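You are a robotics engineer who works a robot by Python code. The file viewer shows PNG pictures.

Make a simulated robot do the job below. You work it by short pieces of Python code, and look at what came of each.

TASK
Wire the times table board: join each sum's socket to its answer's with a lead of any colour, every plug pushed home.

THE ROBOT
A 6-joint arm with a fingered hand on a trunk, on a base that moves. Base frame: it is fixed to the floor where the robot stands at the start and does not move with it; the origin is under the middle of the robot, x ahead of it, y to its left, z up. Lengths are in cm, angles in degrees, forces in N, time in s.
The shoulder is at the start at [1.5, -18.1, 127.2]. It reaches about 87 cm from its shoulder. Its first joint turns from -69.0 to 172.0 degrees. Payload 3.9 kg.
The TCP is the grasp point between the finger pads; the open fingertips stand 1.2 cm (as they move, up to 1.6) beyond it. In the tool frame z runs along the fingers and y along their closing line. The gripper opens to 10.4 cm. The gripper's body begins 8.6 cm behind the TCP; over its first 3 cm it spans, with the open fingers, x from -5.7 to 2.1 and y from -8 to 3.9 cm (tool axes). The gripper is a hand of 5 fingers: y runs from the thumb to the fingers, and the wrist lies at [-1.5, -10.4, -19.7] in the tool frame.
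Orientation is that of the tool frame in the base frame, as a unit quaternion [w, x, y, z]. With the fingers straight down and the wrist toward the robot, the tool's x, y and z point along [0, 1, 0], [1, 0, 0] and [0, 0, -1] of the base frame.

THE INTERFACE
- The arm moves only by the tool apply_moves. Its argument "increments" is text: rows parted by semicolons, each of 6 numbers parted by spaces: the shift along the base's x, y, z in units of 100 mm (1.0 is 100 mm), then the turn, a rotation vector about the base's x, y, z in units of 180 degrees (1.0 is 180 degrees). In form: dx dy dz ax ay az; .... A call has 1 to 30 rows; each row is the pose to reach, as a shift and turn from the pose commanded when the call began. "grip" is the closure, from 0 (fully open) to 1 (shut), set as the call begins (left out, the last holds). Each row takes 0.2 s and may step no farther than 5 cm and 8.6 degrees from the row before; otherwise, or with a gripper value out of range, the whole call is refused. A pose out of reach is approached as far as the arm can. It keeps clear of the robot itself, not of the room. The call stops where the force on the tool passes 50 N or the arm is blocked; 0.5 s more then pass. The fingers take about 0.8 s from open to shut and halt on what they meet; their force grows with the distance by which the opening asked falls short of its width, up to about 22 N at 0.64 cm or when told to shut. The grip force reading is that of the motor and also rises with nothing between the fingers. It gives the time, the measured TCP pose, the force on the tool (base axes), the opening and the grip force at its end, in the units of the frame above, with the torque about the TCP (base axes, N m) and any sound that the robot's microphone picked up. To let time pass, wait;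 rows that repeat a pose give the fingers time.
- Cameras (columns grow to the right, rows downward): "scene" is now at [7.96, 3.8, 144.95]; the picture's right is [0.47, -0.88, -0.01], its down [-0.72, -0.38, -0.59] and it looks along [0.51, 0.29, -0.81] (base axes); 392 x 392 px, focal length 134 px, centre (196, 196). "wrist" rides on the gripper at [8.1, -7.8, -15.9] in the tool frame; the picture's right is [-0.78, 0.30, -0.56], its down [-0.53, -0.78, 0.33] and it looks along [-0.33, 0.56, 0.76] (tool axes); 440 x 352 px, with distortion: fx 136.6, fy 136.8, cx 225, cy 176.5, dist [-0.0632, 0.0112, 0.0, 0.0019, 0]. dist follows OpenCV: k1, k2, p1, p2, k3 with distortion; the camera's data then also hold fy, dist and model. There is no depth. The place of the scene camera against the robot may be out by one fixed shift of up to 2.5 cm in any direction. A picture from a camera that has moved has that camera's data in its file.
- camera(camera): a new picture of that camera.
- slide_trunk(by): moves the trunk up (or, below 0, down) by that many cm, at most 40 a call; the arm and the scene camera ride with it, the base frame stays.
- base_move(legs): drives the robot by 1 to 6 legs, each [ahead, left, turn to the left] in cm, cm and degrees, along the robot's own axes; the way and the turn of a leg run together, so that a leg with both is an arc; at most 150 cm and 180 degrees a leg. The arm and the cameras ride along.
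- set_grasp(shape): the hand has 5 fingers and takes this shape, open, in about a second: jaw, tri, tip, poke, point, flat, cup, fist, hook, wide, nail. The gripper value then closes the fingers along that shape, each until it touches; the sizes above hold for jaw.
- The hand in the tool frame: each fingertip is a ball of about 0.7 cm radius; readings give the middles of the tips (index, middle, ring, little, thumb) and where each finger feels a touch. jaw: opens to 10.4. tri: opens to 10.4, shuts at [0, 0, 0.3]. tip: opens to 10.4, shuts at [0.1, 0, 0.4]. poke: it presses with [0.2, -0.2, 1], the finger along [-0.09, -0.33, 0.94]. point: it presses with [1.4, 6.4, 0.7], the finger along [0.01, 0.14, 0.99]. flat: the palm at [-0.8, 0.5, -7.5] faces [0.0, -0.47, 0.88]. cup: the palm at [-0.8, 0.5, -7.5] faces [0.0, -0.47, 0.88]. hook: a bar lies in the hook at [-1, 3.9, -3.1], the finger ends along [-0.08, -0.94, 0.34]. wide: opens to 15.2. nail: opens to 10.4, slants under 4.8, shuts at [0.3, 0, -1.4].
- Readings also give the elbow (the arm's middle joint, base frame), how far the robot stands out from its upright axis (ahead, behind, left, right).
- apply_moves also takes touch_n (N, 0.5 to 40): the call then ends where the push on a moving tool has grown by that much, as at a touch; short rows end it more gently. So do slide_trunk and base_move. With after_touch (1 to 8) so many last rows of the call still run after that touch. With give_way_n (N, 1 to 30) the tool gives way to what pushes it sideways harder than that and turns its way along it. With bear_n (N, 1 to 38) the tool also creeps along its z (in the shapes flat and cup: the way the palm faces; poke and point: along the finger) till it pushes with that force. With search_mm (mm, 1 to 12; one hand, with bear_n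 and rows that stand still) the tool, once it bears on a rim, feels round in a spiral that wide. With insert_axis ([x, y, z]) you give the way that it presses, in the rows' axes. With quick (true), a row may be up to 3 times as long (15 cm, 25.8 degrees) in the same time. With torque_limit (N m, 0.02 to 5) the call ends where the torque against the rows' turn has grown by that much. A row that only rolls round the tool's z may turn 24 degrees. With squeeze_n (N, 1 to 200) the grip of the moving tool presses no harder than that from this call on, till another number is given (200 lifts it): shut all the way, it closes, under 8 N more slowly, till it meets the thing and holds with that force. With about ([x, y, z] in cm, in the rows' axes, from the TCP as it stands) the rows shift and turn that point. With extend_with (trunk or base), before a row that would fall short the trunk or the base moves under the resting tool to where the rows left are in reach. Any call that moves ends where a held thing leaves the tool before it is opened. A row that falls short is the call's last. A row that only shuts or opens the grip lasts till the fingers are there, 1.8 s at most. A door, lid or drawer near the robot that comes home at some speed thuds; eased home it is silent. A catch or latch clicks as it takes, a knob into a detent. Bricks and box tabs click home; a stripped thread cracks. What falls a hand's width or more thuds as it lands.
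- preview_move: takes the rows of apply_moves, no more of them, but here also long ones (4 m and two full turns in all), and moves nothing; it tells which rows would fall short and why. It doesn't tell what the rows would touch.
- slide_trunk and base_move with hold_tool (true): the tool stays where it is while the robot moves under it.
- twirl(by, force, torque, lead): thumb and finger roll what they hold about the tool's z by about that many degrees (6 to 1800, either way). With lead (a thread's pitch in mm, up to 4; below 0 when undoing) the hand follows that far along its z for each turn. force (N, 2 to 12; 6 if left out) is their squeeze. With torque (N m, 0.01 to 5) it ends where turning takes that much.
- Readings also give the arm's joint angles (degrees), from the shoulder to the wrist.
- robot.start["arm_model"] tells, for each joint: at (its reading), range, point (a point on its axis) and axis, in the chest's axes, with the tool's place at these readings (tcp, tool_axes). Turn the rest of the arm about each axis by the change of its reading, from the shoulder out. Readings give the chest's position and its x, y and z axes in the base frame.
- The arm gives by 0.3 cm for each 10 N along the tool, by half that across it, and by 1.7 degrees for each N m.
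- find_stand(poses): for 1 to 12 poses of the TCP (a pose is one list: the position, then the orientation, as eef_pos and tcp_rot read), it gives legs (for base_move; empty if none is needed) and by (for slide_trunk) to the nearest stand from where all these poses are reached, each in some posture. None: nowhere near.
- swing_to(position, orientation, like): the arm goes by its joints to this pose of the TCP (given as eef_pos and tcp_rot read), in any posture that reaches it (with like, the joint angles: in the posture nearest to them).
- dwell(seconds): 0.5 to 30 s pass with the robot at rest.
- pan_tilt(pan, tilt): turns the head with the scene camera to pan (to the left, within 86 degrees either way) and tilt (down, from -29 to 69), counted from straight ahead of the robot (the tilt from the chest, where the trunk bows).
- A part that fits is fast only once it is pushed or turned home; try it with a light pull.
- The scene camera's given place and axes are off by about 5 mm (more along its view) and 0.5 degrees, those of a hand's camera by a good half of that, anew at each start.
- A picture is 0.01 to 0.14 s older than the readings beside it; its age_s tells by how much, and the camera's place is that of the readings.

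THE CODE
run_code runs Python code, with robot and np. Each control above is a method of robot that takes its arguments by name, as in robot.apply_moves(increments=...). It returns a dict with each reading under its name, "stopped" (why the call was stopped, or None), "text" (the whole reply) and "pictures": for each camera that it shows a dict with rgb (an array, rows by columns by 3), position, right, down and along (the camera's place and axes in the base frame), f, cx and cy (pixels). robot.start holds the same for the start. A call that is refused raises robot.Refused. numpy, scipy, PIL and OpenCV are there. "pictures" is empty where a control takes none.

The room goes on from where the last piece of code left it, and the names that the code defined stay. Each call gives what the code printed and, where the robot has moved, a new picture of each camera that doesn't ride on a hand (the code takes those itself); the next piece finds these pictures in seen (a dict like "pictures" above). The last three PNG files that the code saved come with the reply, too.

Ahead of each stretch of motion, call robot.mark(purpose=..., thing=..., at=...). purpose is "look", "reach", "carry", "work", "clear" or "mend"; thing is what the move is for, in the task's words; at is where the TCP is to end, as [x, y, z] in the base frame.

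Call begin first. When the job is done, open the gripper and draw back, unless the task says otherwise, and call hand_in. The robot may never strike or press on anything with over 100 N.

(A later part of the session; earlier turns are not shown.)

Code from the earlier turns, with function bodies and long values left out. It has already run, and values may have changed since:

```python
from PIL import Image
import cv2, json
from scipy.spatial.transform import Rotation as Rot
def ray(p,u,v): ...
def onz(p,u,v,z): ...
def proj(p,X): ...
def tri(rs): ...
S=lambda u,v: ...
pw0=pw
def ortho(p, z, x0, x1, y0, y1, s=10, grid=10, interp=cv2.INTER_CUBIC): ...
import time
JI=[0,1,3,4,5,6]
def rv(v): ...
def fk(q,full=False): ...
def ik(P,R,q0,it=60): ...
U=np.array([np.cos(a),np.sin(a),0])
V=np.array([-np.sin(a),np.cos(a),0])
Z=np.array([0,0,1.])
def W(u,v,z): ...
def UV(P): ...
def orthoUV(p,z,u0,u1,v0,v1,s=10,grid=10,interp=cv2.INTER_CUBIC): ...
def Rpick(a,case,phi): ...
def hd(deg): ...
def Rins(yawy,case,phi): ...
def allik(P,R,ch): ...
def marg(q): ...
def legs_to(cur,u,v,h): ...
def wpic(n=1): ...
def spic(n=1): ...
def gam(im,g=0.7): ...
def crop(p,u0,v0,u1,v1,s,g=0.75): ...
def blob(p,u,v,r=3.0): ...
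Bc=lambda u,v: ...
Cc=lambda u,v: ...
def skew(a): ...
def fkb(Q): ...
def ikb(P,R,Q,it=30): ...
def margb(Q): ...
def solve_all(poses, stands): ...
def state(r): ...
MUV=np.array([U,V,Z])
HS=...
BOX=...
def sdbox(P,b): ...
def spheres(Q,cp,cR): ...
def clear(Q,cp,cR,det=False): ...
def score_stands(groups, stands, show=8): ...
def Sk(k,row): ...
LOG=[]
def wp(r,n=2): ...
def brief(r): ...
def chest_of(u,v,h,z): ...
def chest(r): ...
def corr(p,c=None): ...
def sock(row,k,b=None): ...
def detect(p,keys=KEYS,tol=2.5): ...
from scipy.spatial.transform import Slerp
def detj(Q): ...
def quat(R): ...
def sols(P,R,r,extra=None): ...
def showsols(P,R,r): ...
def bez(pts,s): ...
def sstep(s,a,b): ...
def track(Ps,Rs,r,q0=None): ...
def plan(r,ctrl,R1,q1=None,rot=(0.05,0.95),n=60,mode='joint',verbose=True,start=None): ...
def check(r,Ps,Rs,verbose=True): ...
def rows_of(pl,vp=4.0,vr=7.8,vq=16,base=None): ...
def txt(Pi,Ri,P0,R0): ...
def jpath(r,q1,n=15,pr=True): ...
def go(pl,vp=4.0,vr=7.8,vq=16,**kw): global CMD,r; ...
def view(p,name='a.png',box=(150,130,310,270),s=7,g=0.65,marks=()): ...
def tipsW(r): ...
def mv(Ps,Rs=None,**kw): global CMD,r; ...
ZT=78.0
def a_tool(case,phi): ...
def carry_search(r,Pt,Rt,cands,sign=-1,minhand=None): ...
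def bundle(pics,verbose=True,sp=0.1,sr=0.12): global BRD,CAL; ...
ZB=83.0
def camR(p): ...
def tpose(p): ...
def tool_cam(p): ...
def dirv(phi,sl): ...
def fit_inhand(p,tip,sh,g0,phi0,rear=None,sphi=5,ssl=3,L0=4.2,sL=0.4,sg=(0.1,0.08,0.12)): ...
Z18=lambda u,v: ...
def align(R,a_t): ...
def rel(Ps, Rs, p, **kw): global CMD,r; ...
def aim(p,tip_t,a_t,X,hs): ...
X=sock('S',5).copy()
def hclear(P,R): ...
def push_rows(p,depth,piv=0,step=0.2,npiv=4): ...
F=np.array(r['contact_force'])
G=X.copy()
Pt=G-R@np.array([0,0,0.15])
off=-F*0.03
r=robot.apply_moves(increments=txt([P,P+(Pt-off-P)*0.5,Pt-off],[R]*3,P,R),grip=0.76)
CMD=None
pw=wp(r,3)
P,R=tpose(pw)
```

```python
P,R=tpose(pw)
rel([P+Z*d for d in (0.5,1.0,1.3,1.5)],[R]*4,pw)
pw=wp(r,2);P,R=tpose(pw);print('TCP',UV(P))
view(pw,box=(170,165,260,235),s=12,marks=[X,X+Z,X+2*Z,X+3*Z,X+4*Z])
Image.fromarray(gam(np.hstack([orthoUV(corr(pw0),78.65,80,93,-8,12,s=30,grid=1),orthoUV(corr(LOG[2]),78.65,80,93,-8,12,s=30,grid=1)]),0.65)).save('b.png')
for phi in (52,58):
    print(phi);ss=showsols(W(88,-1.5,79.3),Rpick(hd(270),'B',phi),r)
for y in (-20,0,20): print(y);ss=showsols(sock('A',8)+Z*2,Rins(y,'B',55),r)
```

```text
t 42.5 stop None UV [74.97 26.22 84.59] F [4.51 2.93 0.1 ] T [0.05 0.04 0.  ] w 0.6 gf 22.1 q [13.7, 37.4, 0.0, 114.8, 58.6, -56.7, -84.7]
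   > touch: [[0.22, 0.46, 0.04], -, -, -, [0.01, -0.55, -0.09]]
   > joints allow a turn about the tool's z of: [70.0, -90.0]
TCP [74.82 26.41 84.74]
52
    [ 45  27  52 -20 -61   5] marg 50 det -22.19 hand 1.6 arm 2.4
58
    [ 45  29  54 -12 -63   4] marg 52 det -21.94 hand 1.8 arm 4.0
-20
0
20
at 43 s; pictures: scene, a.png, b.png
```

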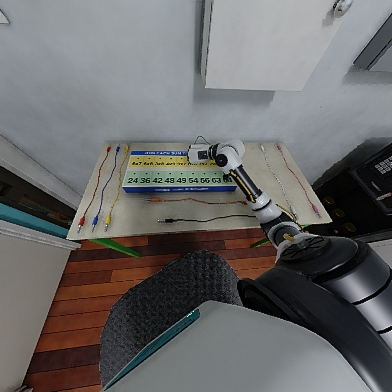

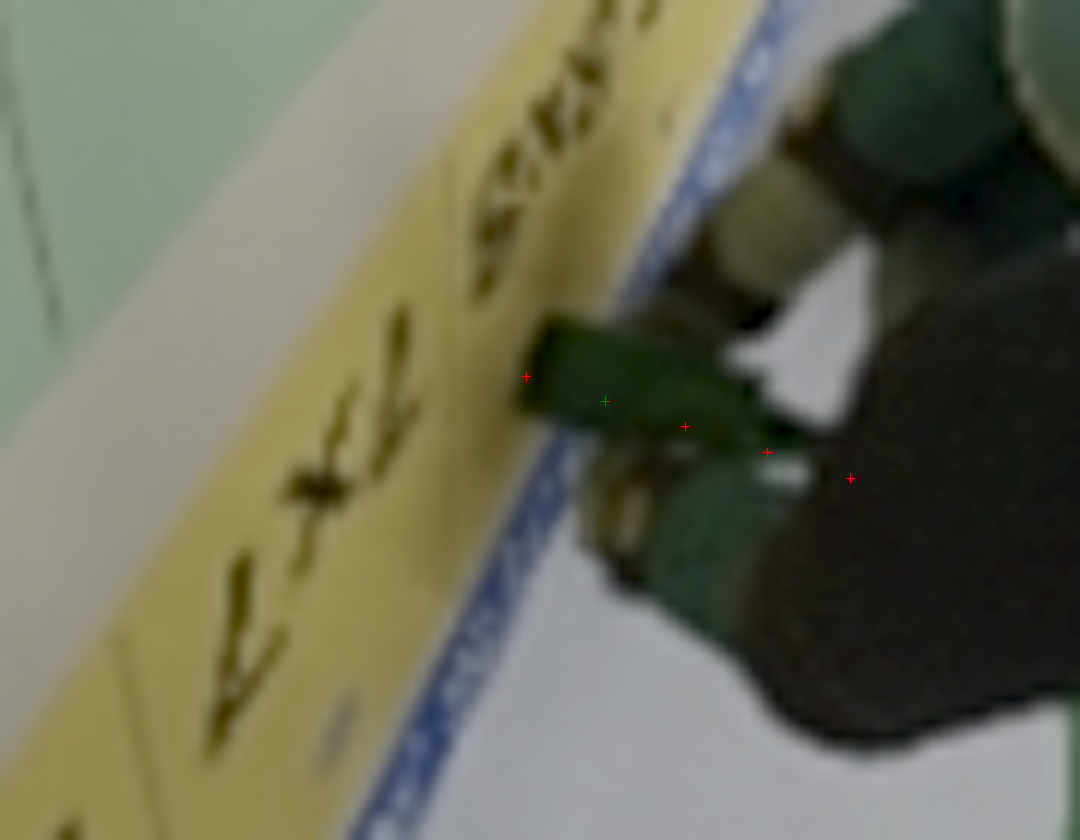

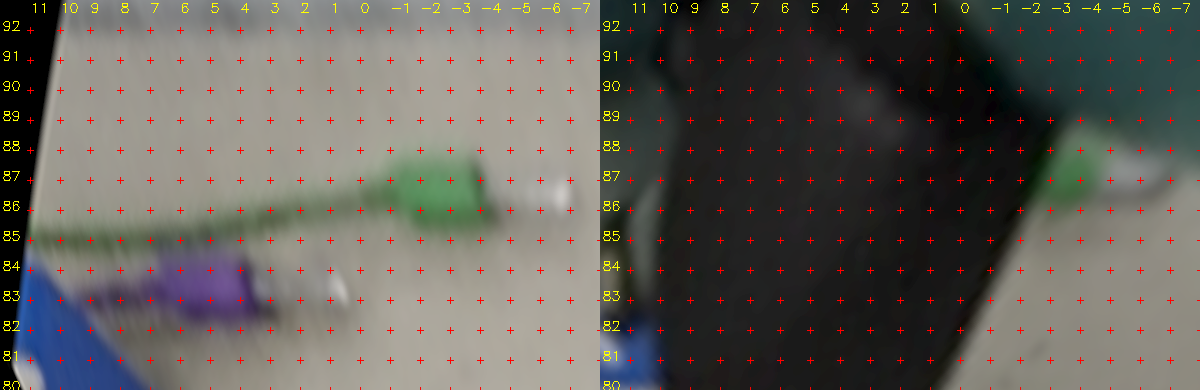

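```python
SD=np.array([[a,b,0,90,c,d,e] for a,b in ((20,20),(-20,80)) for c,d,e in ((0,-60,0),(60,-70,-90),(110,-50,0),(-120,60,60),(-60,50,150),(-150,70,-120))],float)
def score_stands(groups,stands,show=8,neg=True):
    poses=[p for g in groups for p in g];idx=np.repeat(np.arange(len(groups)),[len(g) for g in groups])
    Q,m=solve_all(poses,stands);out=[]
    for s,q,mm in zip(stands,Q,m):
        cp,cR=chest_of(*s);ch,ca=clear(q.reshape(-1,7),cp,cR);ca=ca.reshape(mm.shape);d=detj(q.reshape(-1,7)).reshape(mm.shape)
        sc=np.minimum(np.minimum(mm,np.abs(d)*3),ca*5)
        sc[mm<0]=-9
        if neg: sc[(d>0)|(q[...,5]>0)]=-9
        g=[sc[idx==i].max() for i in range(len(groups))]
        out.append((min(g)+0.05*np.mean(g),s,g,q,sc))
    out.sort(key=lambda o:-o[0])
    for o in out[:show]: print(o[1],np.round(o[2]).astype(int),[int(np.argmax(o[4][idx==i].max(1))) for i in range(len(groups))])
    return out,idx
G=[[(W(87,-2.5,79.3),Rpick(hd(270),'B',55))],[(sock('A',8)+Z*2.5,Rins(y,'B',55)) for y in (-40,-20,0,20,40)],[(W(83.5,5,79.3),Rpick(hd(270),'B',65))],[(sock('S',8)+Z*2.5,Rins(y,'B',62)) for y in (-40,-20,0,20,40)]]
stands=[(u,v,h,z) for u in (4,10) for v in (14,22,30,38) for h in (5,15,25,35) for z in (108,114,121,128)]
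out,idx=score_stands(G,stands,14)
print([ (o[1],np.round(o[2])) for o in out if o[1][:3]==(10,30,25)])
```

```text
(10, 38, 15, 114) [19 34 22 40] [0, 3, 0, 2]
(10, 38, 25, 114) [18 26 21 34] [0, 4, 0, 3]
(10, 30, 15, 114) [17 32 20 40] [0, 3, 0, 2]
(4, 38, 25, 108) [21 16 17 22] [0, 4, 0, 2]
(10, 22, 15, 114) [16 37 21 36] [0, 3, 0, 3]
(4, 30, 35, 114) [16 17 27 31] [0, 4, 0, 3]
(10, 38, 25, 121) [16 24 28 26] [0, 4, 0, 2]
(10, 30, 25, 114) [17 29 15 40] [0, 4, 0, 3]
(10, 14, 25, 114) [15 44 16 36] [0, 4, 0, 3]
(4, 14, 25, 108) [15 26 15 21] [0, 3, 0, 4]
(4, 22, 35, 114) [15 26 23 38] [0, 4, 0, 3]
(10, 30, 25, 121) [14 36 27 34] [0, 4, 0, 3]
(10, 30, 5, 114) [14 38 23 31] [0, 3, 0, 2]
(4, 14, 35, 114) [13 38 24 42] [0, 4, 0, 3]
[((10, 30, 25, 114), array([17., 29., 15., 40.])), ((10, 30, 25, 121), array([14., 36., 27., 34.])), ((10, 30, 25, 108), array([ 1.,  1., -0., 28.])), ((10, 30, 25, 128), array([-9., 43., 25., 40.]))]
at 43 s; pictures: none, as the robot has not moved
```

```python
P,R=tpose(pw)
rel([P+Z*d for d in (0.2,0.35)],[R]*2,pw)
pw=wp(r,1)
from scipy.interpolate import CubicSpline, PchipInterpolator
def spl(pts,n):
    pts=np.array(pts,float);d=np.r_[0,np.cumsum(np.linalg.norm(np.diff(pts,axis=0),axis=1)**0.75)];d/=d[-1]
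    return PchipInterpolator(d,pts)(np.linspace(0,1,n))
def plan2(r,start,via,R1,rot=(0.1,0.9),q1=None,n=70,verbose=True,mode='joint'):
    P0,R0=start;cp,cR=chest(r);s=np.linspace(0,1,n);Ps=spl([P0]+list(via),n);w=sstep(s,*rot)
    if mode=='joint':
        if q1 is None: q1=[q for q in sols(Ps[-1],R1,r) if detj(q[None])[0]<0 and q[5]<0][0]
        q0=np.array(r['joint angles'],float)
        Rj=cR@fkb(q0+w[:,None]*(q1-q0))[1]
        e0=Rot.from_matrix(R0@Rj[0].T).as_rotvec();e1=Rot.from_matrix(R1@Rj[-1].T).as_rotvec()
        Rs=Rot.from_rotvec(e0*(1-w[:,None])+e1*w[:,None]).as_matrix()@Rj
    else: Rs=Slerp([0,1],Rot.from_matrix([R0,R1]))(w).as_matrix()
    pl=check(r,Ps,Rs,verbose);pl['start']=start;return pl
def which(pl,r,k=None):
    cp,cR=chest(r);dh,da=clear(pl['Q'],cp,cR,True)
    for nm,d in (('hand',dh),('arm',da)):
        for j,b in enumerate(BOX):
            m=d[:,:,j]
            if m.min()<5: i,k=np.unravel_index(m.argmin(),m.shape);print('   ',nm,b,'%.1f'%m.min(),'step',i,'part',k)
def run(pl,vp=4.0,vr=7.8,vq=16,**kw):
    global CMD
    CMD=pl['start'];return go(pl,vp,vr,vq,**kw)
P,R=tpose(pw);hb=-R[:,2].copy();hb[2]=0;hb/=np.linalg.norm(hb)
Rt=Rpick(hd(270),'B',53);Pt=W(86.9,-2.2,82.5)
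pl=plan2(r,(P,R),[P+hb*3.5+Z*2,W(69,16,93),W(75,0,92),W(84,-3,85.5),Pt],Rt,rot=(0.08,0.8));which(pl,r)
```

```text
t 43.1 stop None UV [74.95 26.28 84.66] F [ 4.54  3.03 -3.2 ] T [ 0.02 -0.04  0.02] w 0.6 gf 22.2 q [13.7, 37.6, 0.0, 114.9, 58.6, -56.9, -84.4]
   > touch: [[0.33, 0.63, 0.1], -, -, -, [0.09, -0.59, -0.16]]
   > joints allow a turn about the tool's z of: [70.0, -90.0]
path err 5.50 marg 7 det -24.05..2.38 hand 1.4@0 arm 3.7@61 maxstep 23 end [ 43.  30.  62. -15. -68.   2.]
    hand table 4.8 step 69 part 0
    hand board 1.4 step 0 part 0
    hand wall 3.8 step 69 part 1
    arm table 4.9 step 0 part 7
    arm board 4.5 step 69 part 6
    arm cab 3.7 step 61 part 0
at 43 s; pictures: scene
```

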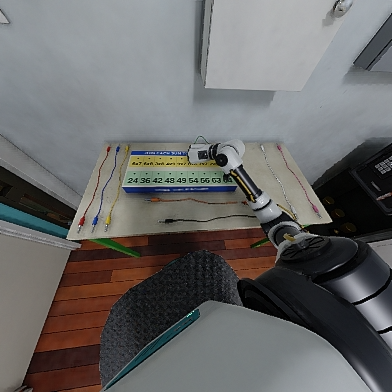

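```python
def planJ(r,start,vias,n=70,verbose=True,mids=None):
    cp,cR=chest(r);q=ik(cR.T@(start[0]-cp),cR.T@start[1],r['joint angles'])[0];Qs=[q]
    for v in vias:
        if v[0] is None: Qs.append(v);continue
        P,R=v;prev=[x for x in Qs if not isinstance(x,tuple)][-1]
        q,e=ik(cR.T@(P-cp),cR.T@R,prev,80)
        if e>0.05 or detj(q[None])[0]*detj(prev[None])[0]<0 or q[5]*prev[5]<0:
            ss=[s for s in sols(P,R,r) if detj(s[None])[0]*detj(prev[None])[0]>0 and s[5]*prev[5]>0]
            if not ss: print('no IK for',UV(P));return None
            q=min(ss,key=lambda s:np.abs(s-prev).sum())
        Qs.append(q)
    # (None, w, offset): a point w of the way between its neighbours in the joints, shifted by offset
    for i,v in enumerate(Qs):
        if isinstance(v,tuple):
            a=[x for x in Qs0[:i] if not isinstance(x,tuple)][-1] if 'Qs0' in locals() else None
            if a is None: Qs0=list(Qs);a=[x for x in Qs0[:i] if not isinstance(x,tuple)][-1]
            b=[x for x in Qs0[i:] if not isinstance(x,tuple)][0]
            qm=a+(b-a)*v[1];p,Rr=fk(qm);Qs[i],e=ik(p+cR.T@v[2],Rr,qm)
    Qs=np.array(Qs);pk,Rk=fkb(Qs)[:2]
    d=np.r_[0,np.cumsum((np.linalg.norm(np.diff(pk,axis=0),axis=1)+0.25*np.abs(np.diff(Qs,axis=0)).max(1))**0.8)];d/=d[-1]
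    Q=PchipInterpolator(d,Qs)(np.linspace(0,1,n));p,Rr=fkb(Q)[:2]
    Ps=p@cR.T+cp;Rs=cR@Rr;Ps[0],Rs[0]=start;Ps[-1],Rs[-1]=vias[-1]
    ch,ca=clear(Q,cp,cR);dt=detj(Q)
    pl=dict(P=Ps,R=Rs,Q=Q,ch=ch,ca=ca,det=dt,start=start)
    if verbose:
        print('marg %.0f det %.1f..%.1f hand %.1f arm %.1f rows %d end'%(margb(Q).min(),dt.min(),dt.max(),ch.min(),ca.min(),len(rows_of(pl)[0])),np.round(Q[-1][JI]));which(pl,r)
        print('   ',' '.join('(%.0f %.0f %.1f)'%tuple(UV(p)) for p in Ps[::6]))
    return pl
pl=planJ(r,(P,R),[(P+hb*3+Z*2.5,R),(None,0.5,W(-6,-3,5)),(W(83,-4,86.5),Rt),(Pt,Rt)])
```

```text
marg 21 det -24.6..1.7 hand 1.4 arm 3.4 rows 20 end [ 43.  30.  62. -15. -68.   2.]
    hand table 4.8 step 69 part 0
    hand board 1.4 step 0 part 0
    hand wall 3.8 step 69 part 1
    hand cab 4.9 step 46 part 8
    arm table 4.9 step 0 part 7
    arm board 4.5 step 69 part 6
    arm cab 3.4 step 62 part 0
    (75 26 84.7) (72 26 87.3) (72 22 85.7) (72 17 85.2) (72 13 86.1) (74 10 87.9) (76 8 89.8) (79 3 92.6) (82 -5 93.4) (82 -6 89.2) (83 -4 86.0) (86 -2 83.7)
at 43 s; pictures: none, as the robot has not moved
```

```python
PLUGS=[('S',5)]
TIPS=np.array([[0,2,0.4,1.0],[0,-2,0.4,1.0]])
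def ikpose(r,P,R,prev):
    cp,cR=chest(r);q,e=ik(cR.T@(P-cp),cR.T@R,prev,80)
    if e>0.05 or detj(q[None])[0]>0 or q[5]>0:
        ss=[s for s in sols(P,R,r) if detj(s[None])[0]<0 and s[5]<0]
        if not ss: raise ValueError('no IK for %s'%UV(P))
        q=min(ss,key=lambda s:np.abs(s-prev).sum())
    return q
def optpath(r,start,pre,post,zmin=90,held=None,anchor=None,amax=35,guide=None,nf=2,n=48,iters=22,pop=120,verbose=True,wg=0.15,seed=0):
    cp,cR=chest(r);rg=np.random.default_rng(seed)
    Qa=[ik(cR.T@(start[0]-cp),cR.T@start[1],r['joint angles'])[0]]
    for P,R in pre: Qa.append(ikpose(r,P,R,Qa[-1]))
    Qb=[]
    for P,R in post: Qb.append(ikpose(r,P,R,(Qa+Qb)[-1]))
    F0=np.array([Qa[-1]+(Qb[0]-Qa[-1])*(i+1)/(nf+1) for i in range(nf)])
    Qs=np.vstack([Qa,F0,Qb]);pk=fkb(Qs)[0]
    d=np.r_[0,np.cumsum((np.linalg.norm(np.diff(pk,axis=0),axis=1)+0.25*np.abs(np.diff(Qs,axis=0)).max(1)+0.5)**0.8)];d/=d[-1]
    ia,ib=len(Qa)-1,len(Qa)+nf
    def paths(F,n):
        K=np.repeat(Qs[None],len(F),0);K[:,ia+1:ib]=F
        return PchipInterpolator(d,K,axis=1)(np.linspace(0,1,n))
    s=np.linspace(0,1,n);free=(s>d[ia])&(s<d[ib]);wf=np.clip(np.minimum(s-d[ia],d[ib]-s)/0.15,0,1)
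    hs=np.vstack([HS,TIPS]+([np.r_[held,0.5]] if held is not None else []))
    plugs=np.array([UV(sock(*k)) for k in PLUGS])
    pos=lambda x:np.maximum(x,0)
    def cost(F):
        Q=paths(F,n);m=len(F);Qf=Q.reshape(-1,7);p,Rr,pts,axs=fkb(Qf)
        J=np.concatenate([np.cross(axs,p[:,None]-pts),20*axs],2);dt=np.linalg.det(J).reshape(m,n)/1e7
        f=lambda X:(X@cR.T+cp)@MUV.T
        h=f(p[:,None]+np.einsum('nij,kj->nki',Rr,hs[:,:3]))
        wr=pts[:,4];a6=axs[:,4];fa=wr-6.05*a6;a5=axs[:,3];el=pts[:,2];sh=pts[:,1]
        A=f(np.stack([wr+2*a6,wr-3*a6,wr-8.5*a6]+[fa-a5*t for t in (6,12,18,24)]+[el,el*.7+sh*.3],1));ar=np.array([4.8,4.8,4.8,4.3,4.3,4.5,5,6.5,6.5])
        dh=np.min([sdbox(h,b)-hs[:,3] for b in BOX.values()],0).min(1).reshape(m,n);da=np.min([sdbox(A,b)-ar for b in BOX.values()],0).min(1).reshape(m,n)
        X=np.concatenate([h,A],1);rr=np.r_[hs[:,3],ar]
        dxy=np.linalg.norm(X[:,:,None,:2]-plugs[:,:2],axis=-1).min(2)
        dp=(np.hypot(dxy,pos(X[...,2]-(ZB+4)))-rr-0.7).min(1).reshape(m,n)
        pw_=f(p).reshape(m,n,3);low=(h[...,2]-hs[:,3]).min(1).reshape(m,n)
        over=(sdbox(pw_*[1,1,0]+[0,0,75],BOX['board'])<6)
        c=(pos(4.5-da)**2*3+pos(3.5-dh)**2*3*wf+pos(4-dp)**2*1.5*wf+pos(dt+7)**2*1.0+pos(14-margb(Qf).reshape(m,n))**2*0.3+pos(np.where(over,zmin,min(zmin,ZT+6))-low)**2*0.6*wf).mean(1)*10
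        st=np.linalg.norm(np.diff(pw_,axis=1),axis=2);c+=st.sum(1)*0.25+np.linalg.norm(np.diff(Q,axis=1),axis=2).sum(1)*0.04
        c+=(np.linalg.norm(np.diff(pw_,2,axis=1),axis=2)**2).sum(1)*0.8
        if anchor is not None: c+=(pos(np.linalg.norm(pw_-anchor,axis=2)-amax)**2).mean(1)*20
        if guide is not None:
            for g in guide: c+=wg*(np.linalg.norm(pw_[:,free]-np.array(g),axis=2).min(1))**2
        return c
    mu=F0[:,JI].ravel();C=np.eye(len(mu))*14**2;best=(cost(F0[None])[0],F0)
    for it in range(iters):
        Xs=rg.multivariate_normal(mu,C,pop);F=np.repeat(F0[None],pop,0);F[:,:,JI]=Xs.reshape(pop,nf,6)
        c=cost(F);o=np.argsort(c)[:pop//6]
        if c[o[0]]<best[0]: best=(c[o[0]],F[o[0]])
        D=Xs[o]-mu;C=0.45*C+0.55*D.T@D/len(o)+0.02*np.eye(len(mu));mu=Xs[o].mean(0)
    Q=paths(best[1][None],90)[0];p,Rr=fkb(Q)[:2]
    Ps=p@cR.T+cp;Rs=cR@Rr;Ps[0],Rs[0]=start;Ps[-1],Rs[-1]=post[-1]
    ch,ca=clear(Q,cp,cR);dt=detj(Q)
    pl=dict(P=Ps,R=Rs,Q=Q,ch=ch,ca=ca,det=dt,start=start,cost=best[0])
    pl['ok']=bool(margb(Q).min()>4 and dt.max()<-3 and ca.min()>2.0)
    if verbose:
        print('ok',pl['ok'],'cost %.1f marg %.0f det %.1f..%.1f hand %.1f arm %.1f rows %d end'%(best[0],margb(Q).min(),dt.min(),dt.max(),ch.min(),ca.min(),len(rows_of(pl)[0])),np.round(Q[-1][JI]));which(pl,r)
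        print('   ',' '.join('(%.0f %.0f %.1f)'%tuple(UV(p)) for p in Ps[::7]))
    return pl
t=time.time()
pl=optpath(r,(P,R),[(P+hb*3+Z*2.5,R)],[(W(84,-4,85.5),Rt),(Pt,Rt)],guide=[(71,17,92)]);print(time.time()-t)
Pi,Ri=rows_of(pl);print(robot.preview_move(increments=txt(Pi,Ri,P,R))['text'])
```

```text
ok True cost 27.1 marg 15 det -24.1..-6.7 hand 1.4 arm 3.7 rows 20 end [ 43.  30.  62. -15. -68.   2.]
    hand table 4.8 step 89 part 0
    hand board 1.4 step 0 part 0
    hand wall 3.8 step 89 part 1
    arm table 4.9 step 0 part 7
    arm board 4.5 step 89 part 6
    arm cab 3.7 step 77 part 0
    (75 26 84.7) (73 25 86.5) (71 26 88.2) (70 25 90.2) (69 23 92.3) (69 22 93.5) (69 21 93.0) (72 16 91.9) (75 10 91.4) (78 4 91.1) (82 -2 88.7) (84 -4 85.5) (86 -3 83.5)
7.652337074279785
every row is in reach
fingertips at the last pose, as now bent (base frame): [[85.3, 20.5, 82.7], [83.6, 23.2, 88.2], [83.5, 22.2, 89.8], [83.6, 21.6, 91.0], [83.6, 20.0, 83.0]]
at 43 s; pictures: scene
```

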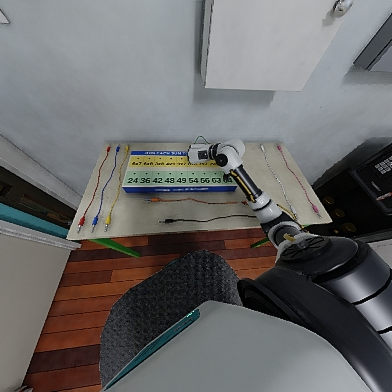

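```python
def run(pl,vp=4.0,vr=7.8,vq=16,wait=False,**kw):
    global r,CMD
    assert pl.get('ok',True)
    Pi,Ri=rows_of(pl,vp,vr,vq);P0,R0=pl['start']
    if wait: Pi=np.vstack([P0,Pi]);Ri=np.concatenate([[R0],Ri])
    for i in range(0,len(Pi),30):
        r=robot.apply_moves(increments=txt(Pi[i:i+30],Ri[i:i+30],P0,R0),**kw)
        P0,R0=Pi[min(i+29,len(Pi)-1)],Ri[min(i+29,len(Pi)-1)]
        if r['stopped']: break
    CMD=None;brief(r);P,R=state(r);print('rows',len(Pi),'err',UV(P-Pi[-1]),np.degrees(Rot.from_matrix(R@Ri[-1].T).as_rotvec()))
    return r
def full(p,name='c.png',g=0.7): Image.fromarray(gam(cv2.resize(p['rgb'],None,fx=2.5,fy=2.5,interpolation=cv2.INTER_CUBIC),g)).save(name)
def scene(name='b.png',box=(70,110,330,250),s=5,n=2):
    ps=spic(n);Image.fromarray(crop(ps,*box,s,0.85)).save(name);return ps
robot.mark(purpose='reach',thing='green lead, second plug',at=W(86.9,-2.2,79.2).tolist())
run(pl,wait=True,grip=0.73)
pw=wp(r);view(pw,marks=[W(86.9,v,78.65) for v in (-1.1,-3.9,-6.8)]);ps=scene();full(pw)
```

```text
t 48.8 stop None UV [86.91 -2.14 83.08] F [ 0.33 -0.3   0.3 ] T [-0.    0.02  0.01] w 2.72 gf 0.1 q [43.7, 29.5, 0.0, 62.4, -15.6, -69.4, 1.7]
   > joints allow a turn about the tool's z of: [70.0, -60.0]
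rows 21 err [0.01 0.06 0.58] [-0.17 -0.06  0.01]
at 49 s; pictures: scene, a.png, b.png, c.png
```

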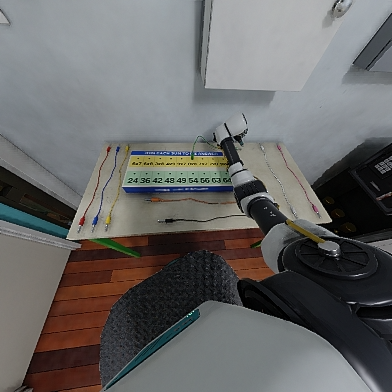

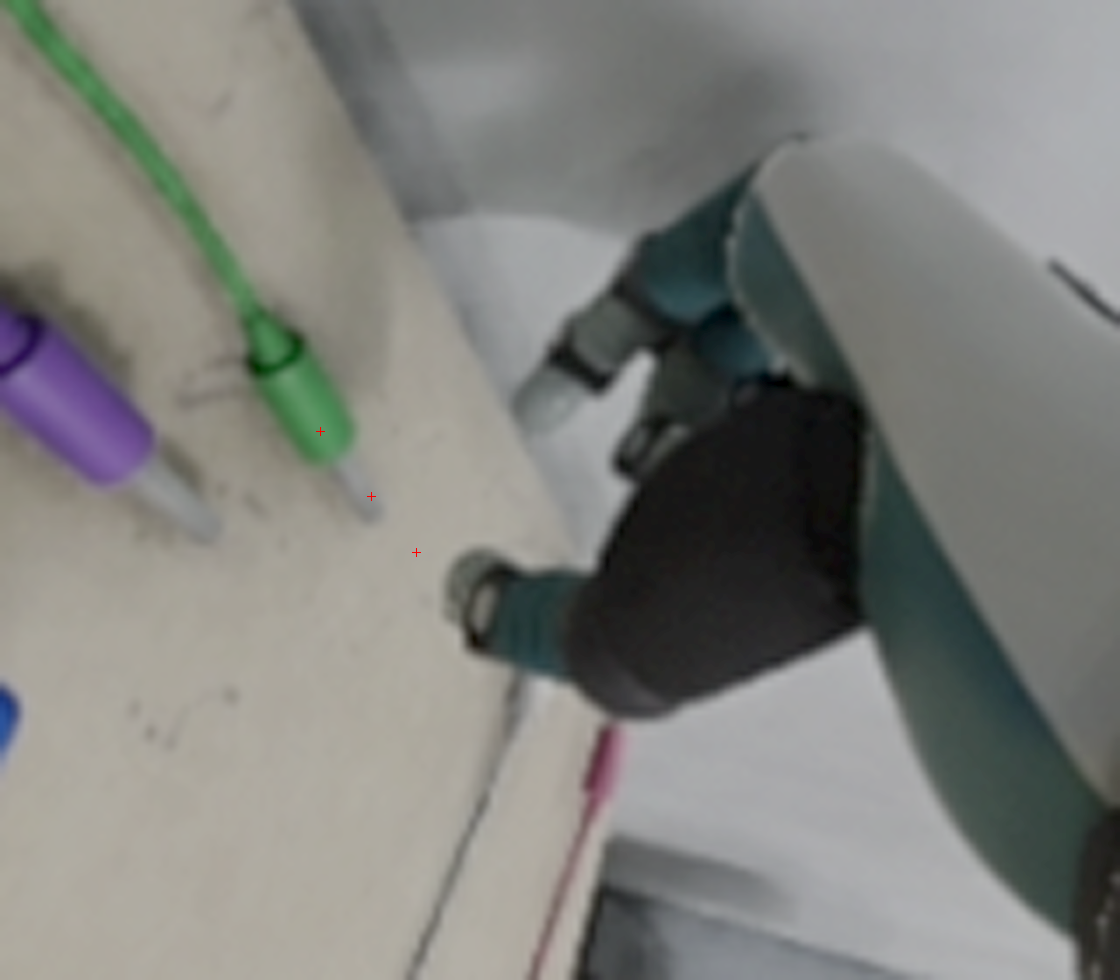

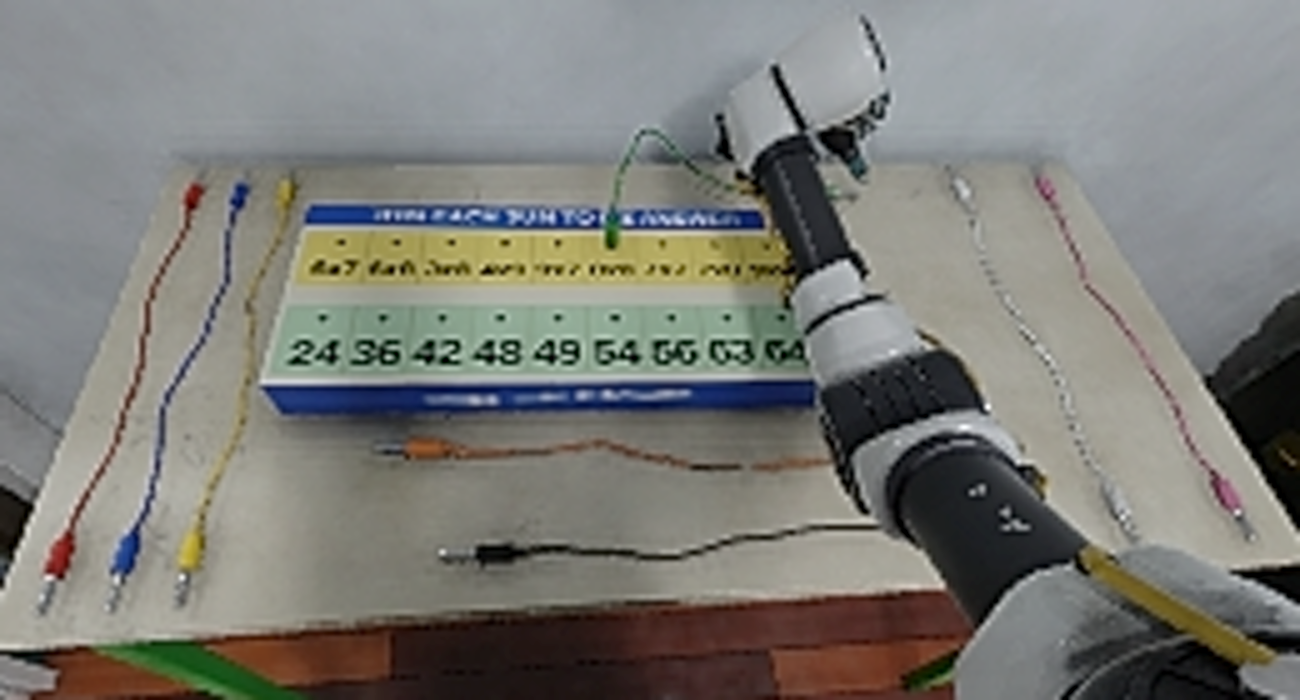

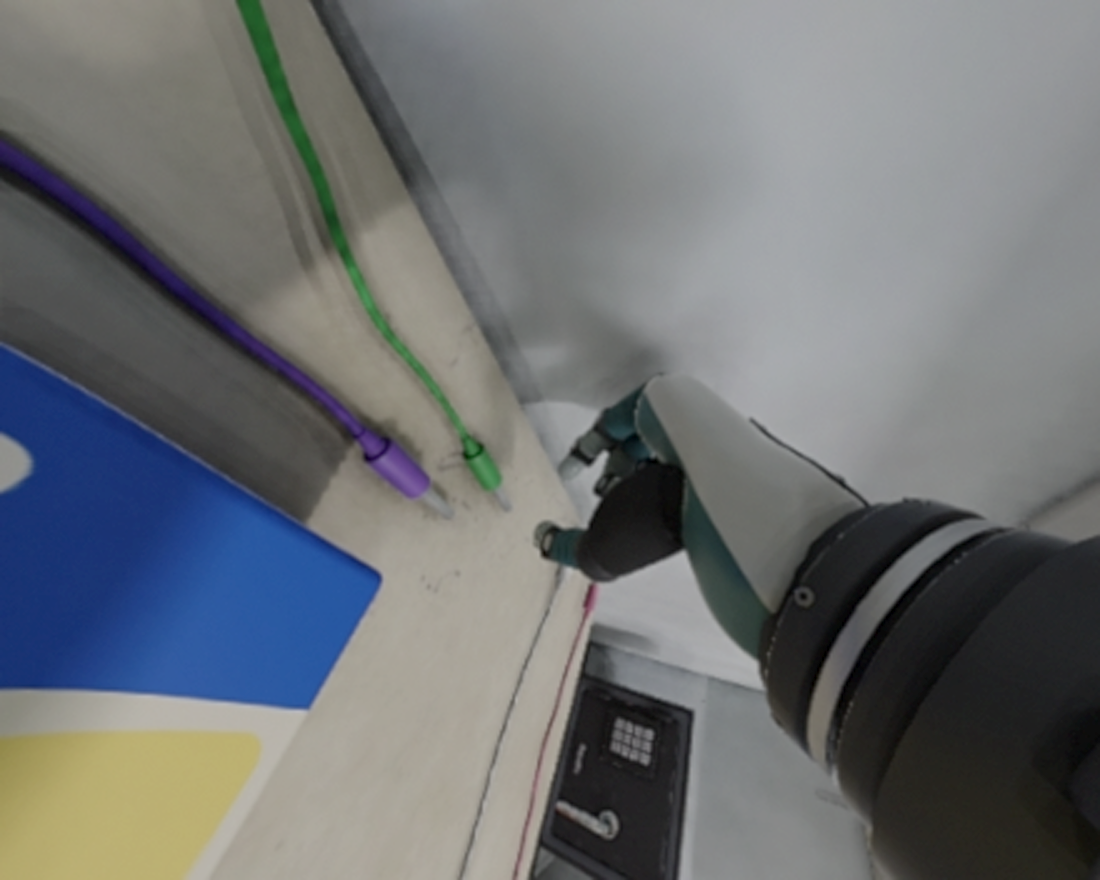

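```python
def oview(p,c,z=78.65,h=6,s=60,name='a.png',g=0.7):
    u,v=np.round(c[0]),np.round(c[1]);im=gam(orthoUV(corr(p),z,u-h,u+h,v-h-2,v+h+2,s=s,grid=1),g)
    if name: Image.fromarray(im).save(name)
    return im
# silhouette fit of a lying plug's grip (a cylinder) to its colour
def cyl_mask(c,ctr,a,L,rad,box,ss=4):
    e1=np.cross(a,[0.3,0.2,0.93]);e1/=np.linalg.norm(e1);e2=np.cross(a,e1);t=np.linspace(0,2*np.pi,24,endpoint=False)
    ring=rad*(np.cos(t)[:,None]*e1+np.sin(t)[:,None]*e2)
    uv=proj(c,np.vstack([ctr+a*L/2+ring,ctr-a*L/2+ring]))
    return uv
def outline(im,p,ctr,a,box,s,col=(255,0,0)):
    c=corr(p)
    for cc,L,rad in ((ctr,2.9,0.65),(ctr+a*2.9,2.9,0.32),(ctr-a*1.95,1.0,0.36)):
        uv=cyl_mask(c,cc,a,L,rad,box);pts=((uv-box[:2]+.5)*s).astype(np.int32)
        cv2.polylines(im,[cv2.convexHull(pts)],True,col,1)
    return im
def showplug(p,ctr,a,name='b.png',h=28,s=16,g=0.65):
    u,v=np.round(proj(corr(p),ctr)[0]).astype(int);box=np.array([max(u-h-6,0),max(v-h,0),u+h+6,v+h])
    im=outline(crop(p,*box,s,g).copy(),p,ctr,a,box,s)
    if name: Image.fromarray(im).save(name)
    return im,box
def lying(p,tip,rear):
    c=corr(p);A=onz(c,*tip,78.65);B=onz(c,*rear,78.65);a=(A-B)/np.linalg.norm(A-B)
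    ctr=(A-a*4.35+B+a*1.45)/2;print('len %.2f'%np.linalg.norm(A-B),'ctr',UV(ctr),'dir %.1f'%np.degrees(np.arctan2(a@V,a@U)));return ctr,a
V7=lambda u,v:np.array([150+(u+.5)/7-.5,130+(v+.5)/7-.5])
ctr,a=lying(pw,V7(376,520),V7(274,348))
pc,pa=lying(pw,V7(218,538),V7(8,340))
oview(pw,(86,1));showplug(pw,ctr,a);print(UV(tpose(pw)[0]))
```

```text
len 5.89 ctr [87.1  -0.13 78.65] dir -96.9
len 5.99 ctr [83.67  4.64 78.65] dir -90.5
[86.79 -2.19 83.19]
at 49 s; pictures: a.png, b.png
```

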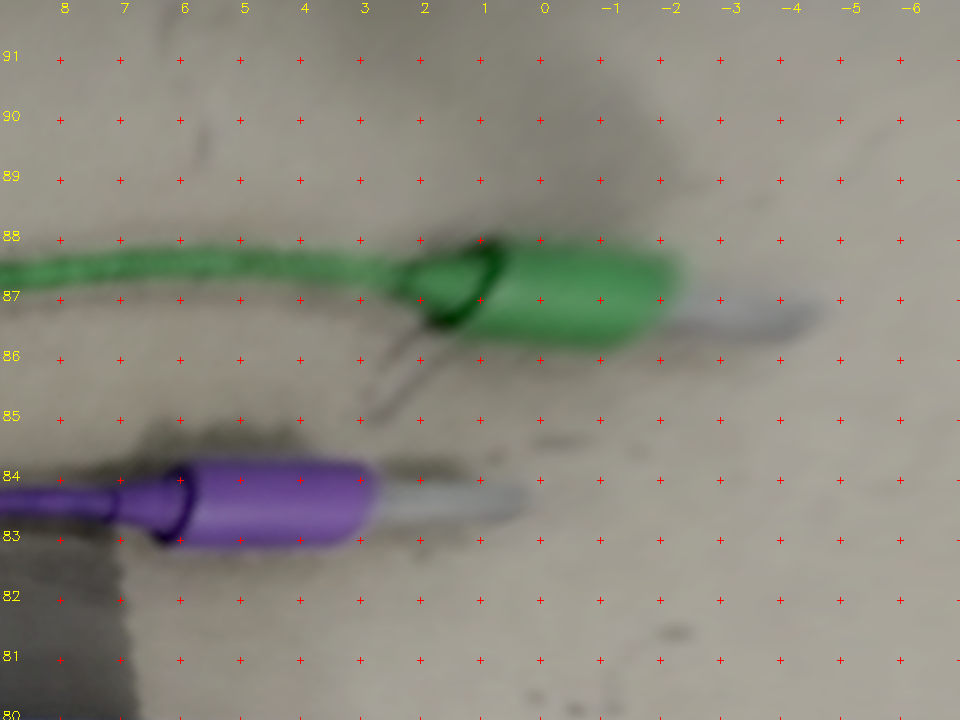

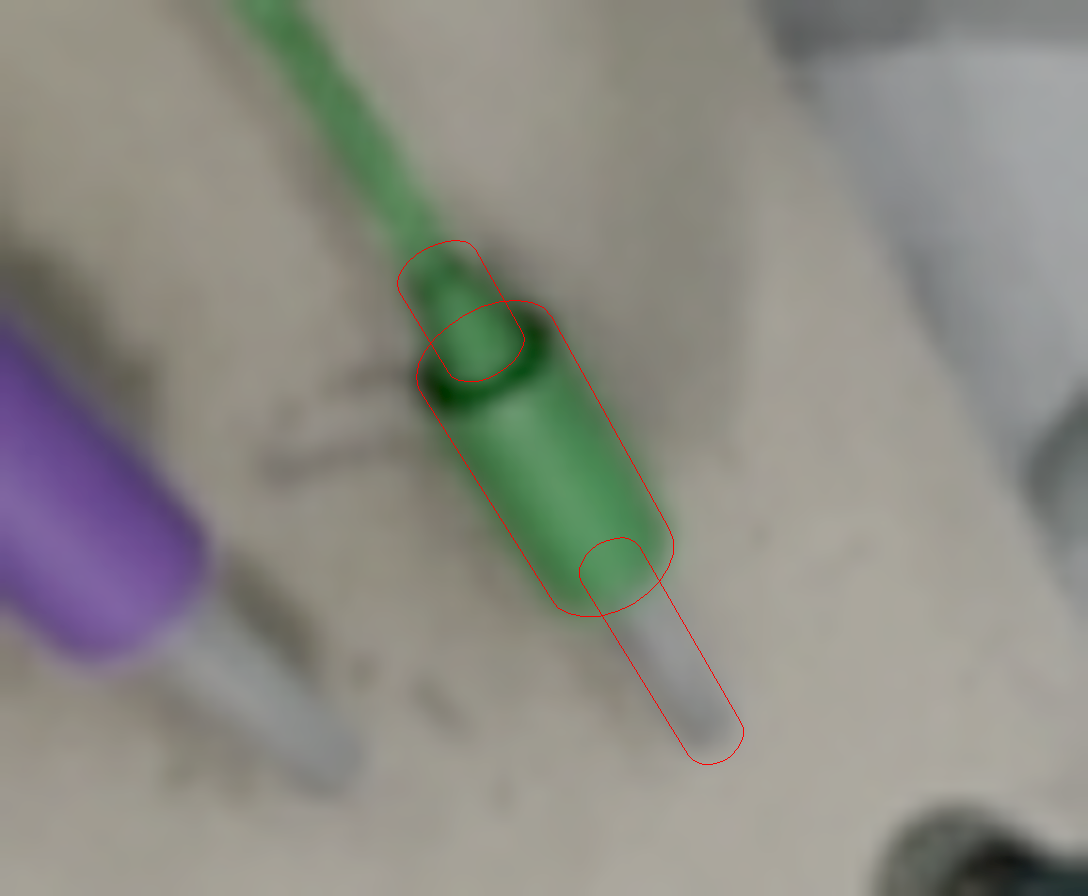

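```python
def descend(p,ctr,a,case,phi,back=0.25,side=0.0,grip=None,roll=0,touch=2.5):
    P,R=tpose(p);Rt=Rpick(a,case,phi)
    if roll: Rt=rv(a*np.radians(roll))@Rt
    G=ctr-a*back+Rt[:,1]*side;zt=Rt[:,2].copy();zt[2]=0
    Pt=G-zt*0.5;Pt[2]=ZT+1.27
    dxy=np.linalg.norm((Pt-P)[:2]);ang=np.degrees(Rot.from_matrix(Rt@R.T).magnitude());h0=P[2]-Pt[2]
    n=int(max(np.ceil(np.hypot(dxy,h0-1.6)/0.6),np.ceil(ang/4),2));sl=Slerp([0,1],Rot.from_matrix([R,Rt]));Ps=[];Rs=[]
    for i in range(1,n+1):
        s=i/n;w=1-(1-s)**1.6;X=P*(1-w)+Pt*w;X[2]=Pt[2]+h0+(min(1.6,h0)-h0)*s**1.3;Ps.append(X);Rs.append(sl(w).as_matrix())
    for h in (1.15,0.75,0.45,0.25,0.1,-0.05,-0.2,-0.35,-0.5,-0.65): Ps.append(Pt+Z*h);Rs.append(Rt)
    d,_=hclear(Pt,Rt);print('hand clearance',d.min().round(2),d.argmin(),'target',UV(Pt))
    kw={} if grip is None else dict(grip=grip)
    rel(Ps,Rs,p,touch_n=touch,**kw)
    return Pt,Rt
Pt,Rt=descend(pw,ctr,a,'B',53)
pw=wp(r);print(UV(tpose(pw)[0]));showplug(pw,ctr,a,name='a.png',h=34,s=13)
```

```text
hand clearance 1.61 0 target [87.17  0.42 79.27]
t 52.5 stop stopped in row 15: the force on the tool changed by as much as was asked; the commanded pose now lies on the row's line, as far along as the tool got UV [87.49  0.45 79.02] F [0.03 0.1  0.9 ] T [-0.   -0.01 -0.02] w 3.03 gf 0.1 q [48.2, 23.6, 0.0, 49.4, -26.3, -66.0, 12.2]
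   > touch: [-, -, -, -, [0.33, -2.59, 1.22]]
   > joints allow a turn about the tool's z of: [40.0, -50.0]
   > stopped in row 15: the force on the tool changed by as much as was asked; the commanded pose now lies on the row's line, as far along as the tool got
[87.35  0.43 79.23]
at 53 s; pictures: scene, a.png
```

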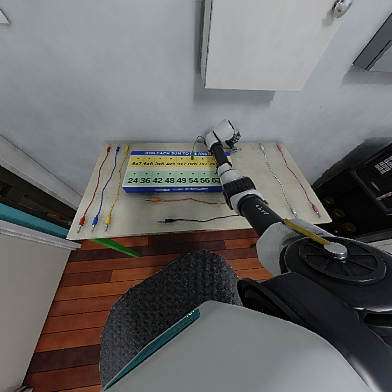

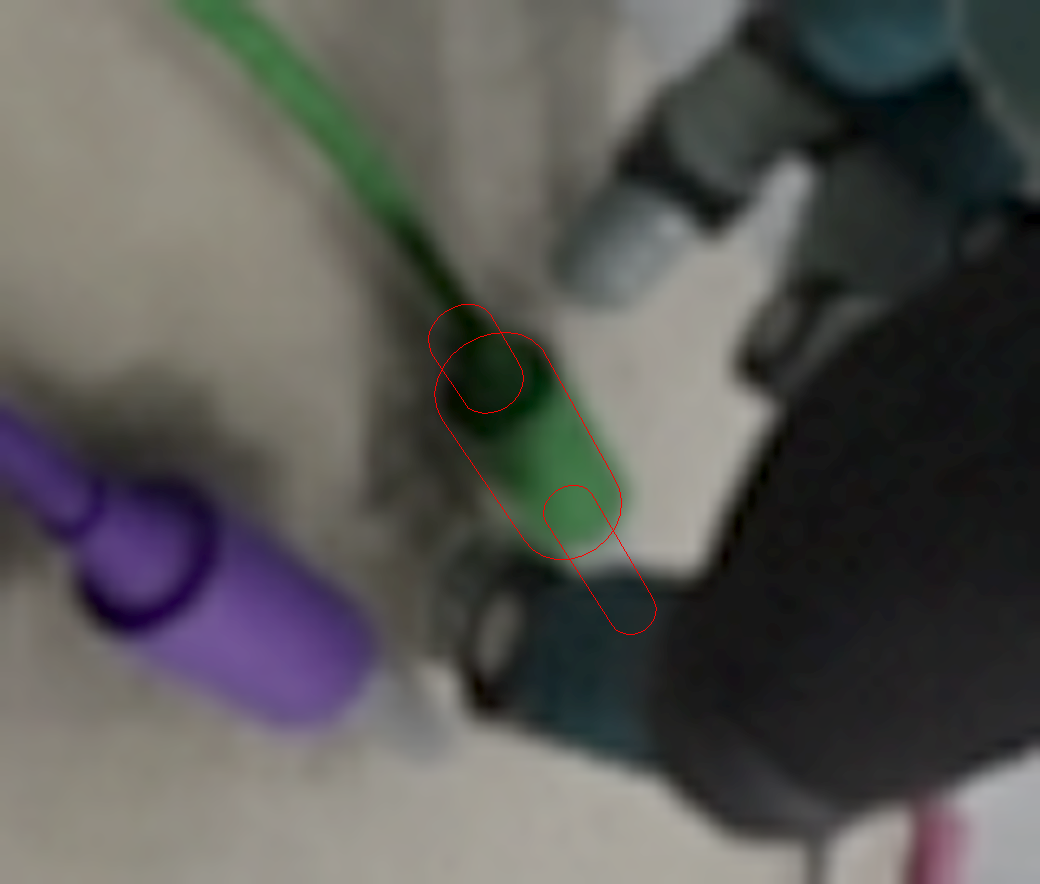

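```python
def close(p,dz=0.0,sq=10):
    P,R=tpose(p);rel([P-Z*dz],[R],p,grip=1.0,squeeze_n=sq);print(r['fingertips']);return wp(r,3)
pw=close(pw,0.05)
P,R=tpose(pw);print(UV(P),'axis point in tool',R.T@(ctr-P),R.T@a)
showplug(pw,ctr,a,name='a.png',h=34,s=13)
```

```text
t 53.3 stop None UV [87.46  0.37 79.16] F [0.73 0.01 2.1 ] T [-0.01 -0.06  0.01] w 1.19 gf 0.0 q [48.0, 23.7, 0.0, 49.7, -26.3, -66.1, 12.3]
   > touch: [[0.27, 1.8, 1.33], -, -, -, -]
   > joints allow a turn about the tool's z of: [40.0, -50.0]
[[0.02, 1.33, 0.5], [-0.83, -0.39, -4.7], [-2.45, -0.67, -5.6], [-3.59, -0.82, -6.22], [0.02, -1.4, 0.28]]
[87.2   0.41 79.27] axis point in tool [-0.06 -0.04  0.82] [-0.8 -0.   0.6]
at 53 s; pictures: scene, a.png
```

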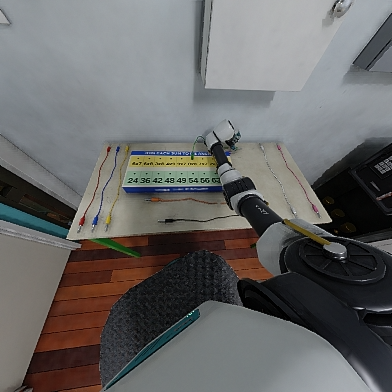

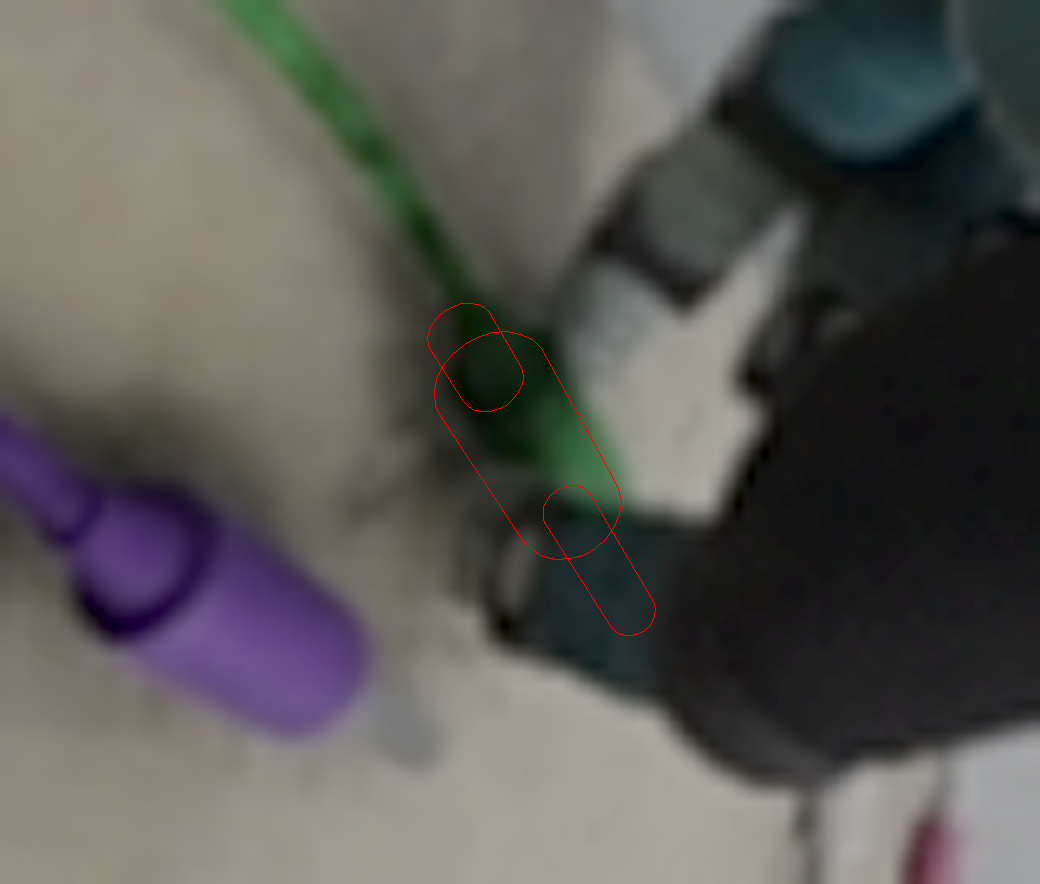

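```python
r=robot.dwell(seconds=0.5);brief(r);print(r['fingertips'])
pw=wp(r,4);P,R=tpose(pw);print(UV(P))
showplug(pw,ctr,a,name='a.png',h=34,s=13)
A8=sock('A',8);print(UV(A8))
for y in (25,40):
    Rt=Rins(y,'B',53);Pt=A8+Z*6.5
    try: pl=optpath(r,(P,R),[(P+Z*3,R)],[(Pt,Rt)],zmin=85,held=np.array([-3.6,0,3.2]),guide=[(76,-2,88)])
    except Exception as e: print(e)
```

```text
t 53.9 stop None UV [87.46  0.31 79.2 ] F [ 1.28 -1.79  3.4 ] T [-0.04 -0.05  0.01] w 0.86 gf 9.2 q [48.0, 23.7, 0.0, 49.7, -26.4, -66.0, 12.3]
   > mean force: [1.33, 0.05, 2.37]
   > touch: [[0.34, 0.84, 0.65], -, -, -, [0.17, -0.67, 0.35]]
[[0.07, 1.2, 0.34], [-0.91, -0.36, -4.91], [-2.51, -0.65, -5.73], [-3.57, -0.74, -6.39], [-0.01, -1.2, 0.23]]
[87.21  0.36 79.31]
[64.71 10.95 83.12]
no IK for [64.71 10.95 89.62]
ok True cost 27.2 marg 19 det -25.5..-6.7 hand 1.7 arm 2.2 rows 20 end [  1.  83.  86. 145. -66. -19.]
    hand table 1.7 step 0 part 0
    hand board 1.9 step 0 part 12
    hand wall 3.0 step 1 part 1
    arm board 2.2 step 0 part 2
    arm cab 3.6 step 11 part 0
    (87 0 79.3) (87 0 82.5) (86 -1 84.5) (83 -3 85.3) (80 -3 85.7) (79 -3 86.2) (78 -2 87.1) (75 0 88.6) (72 4 90.5) (69 7 91.4) (66 9 91.9) (64 11 92.0) (64 11 91.1)
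at 54 s; pictures: scene, a.png
```

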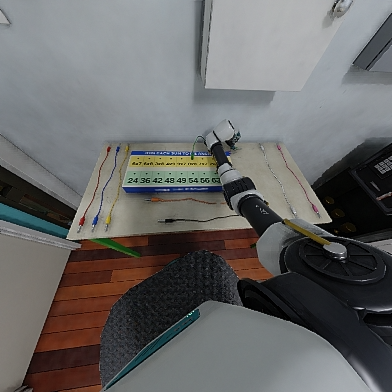

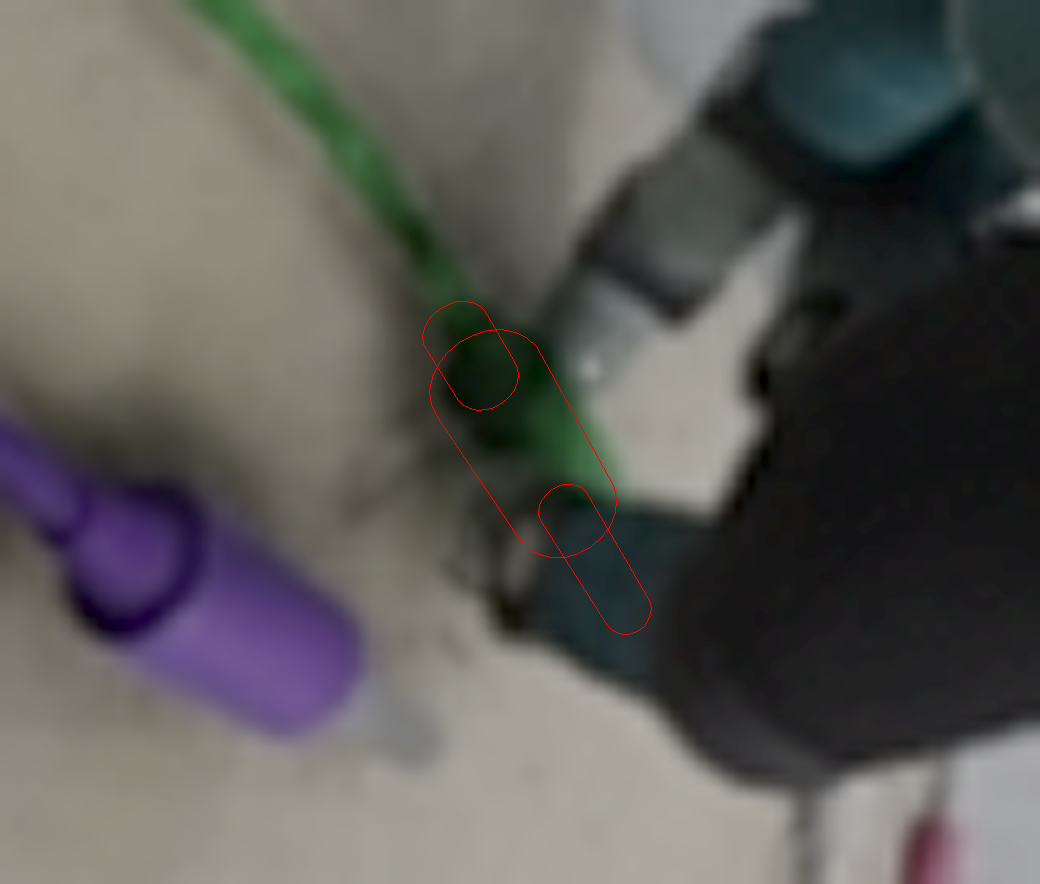

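```python
def feas(r,q,poses):
    cp,cR=chest(r);ok=True
    for P,R in poses:
        q,e=ik(cR.T@(P-cp),cR.T@R,q,60);ch,ca=clear(q[None],cp,cR)
        print('  ',np.round(q[JI]),'e %.2f marg %.0f det %.1f hand %.1f arm %.1f'%(e,marg(q),detj(q[None])[0],ch[0],ca[0]));ok&=bool(e<0.05 and marg(q)>4 and detj(q[None])[0]<-3)
    return ok
ok=feas(r,pl['Q'][-1],[(A8+Z*2.7,Rins(40,'B',53)),(A8+Z*2.7,Rins(40,'B',44)),(A8+Z*1.5,Rins(40,'B',44))])
if ok:
    robot.mark(purpose='carry',thing='green lead, second plug to socket 64',at=(A8+Z*2.7).tolist())
    run(pl,vp=3);print(r['fingertips'])
    pw=wp(r,4);view(pw,marks=[A8]);ps=scene(box=(180,130,290,220),s=10);full(pw)
```

```text
[  4.  75.  84. 136. -69. -18.] e 0.00 marg 28 det -10.5 hand 0.6 arm 9.2
   [ -5.  85.  90. 140. -57. -22.] e 0.01 marg 24 det -5.7 hand 1.4 arm 9.7
   [ -3.  81.  90. 136. -58. -21.] e 0.00 marg 28 det -6.8 hand 0.2 arm 10.3
t 58.4 stop None UV [64.74 11.17 89.51] F [-1.76  0.37 -1.5 ] T [ 0.   -0.02 -0.01] w 0.81 gf 4.4 q [1.3, 82.7, 0.0, 86.7, 143.9, -65.4, -17.2]
   > touch: [[0.24, 0.62, 0.56], -, -, -, [0.12, -0.61, 0.51]]
   > joints allow a turn about the tool's z of: [10.0, -50.0]
rows 20 err [ 0.03  0.22 -0.11] [-0.06  0.2   0.07]
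[[0.07, 1.2, 0.34], [-0.82, -0.19, -5.66], [-2.46, -0.56, -6.44], [-3.7, -0.62, -6.89], [0.04, -1.31, 0.31]]
at 59 s; pictures: scene, a.png, b.png, c.png
```

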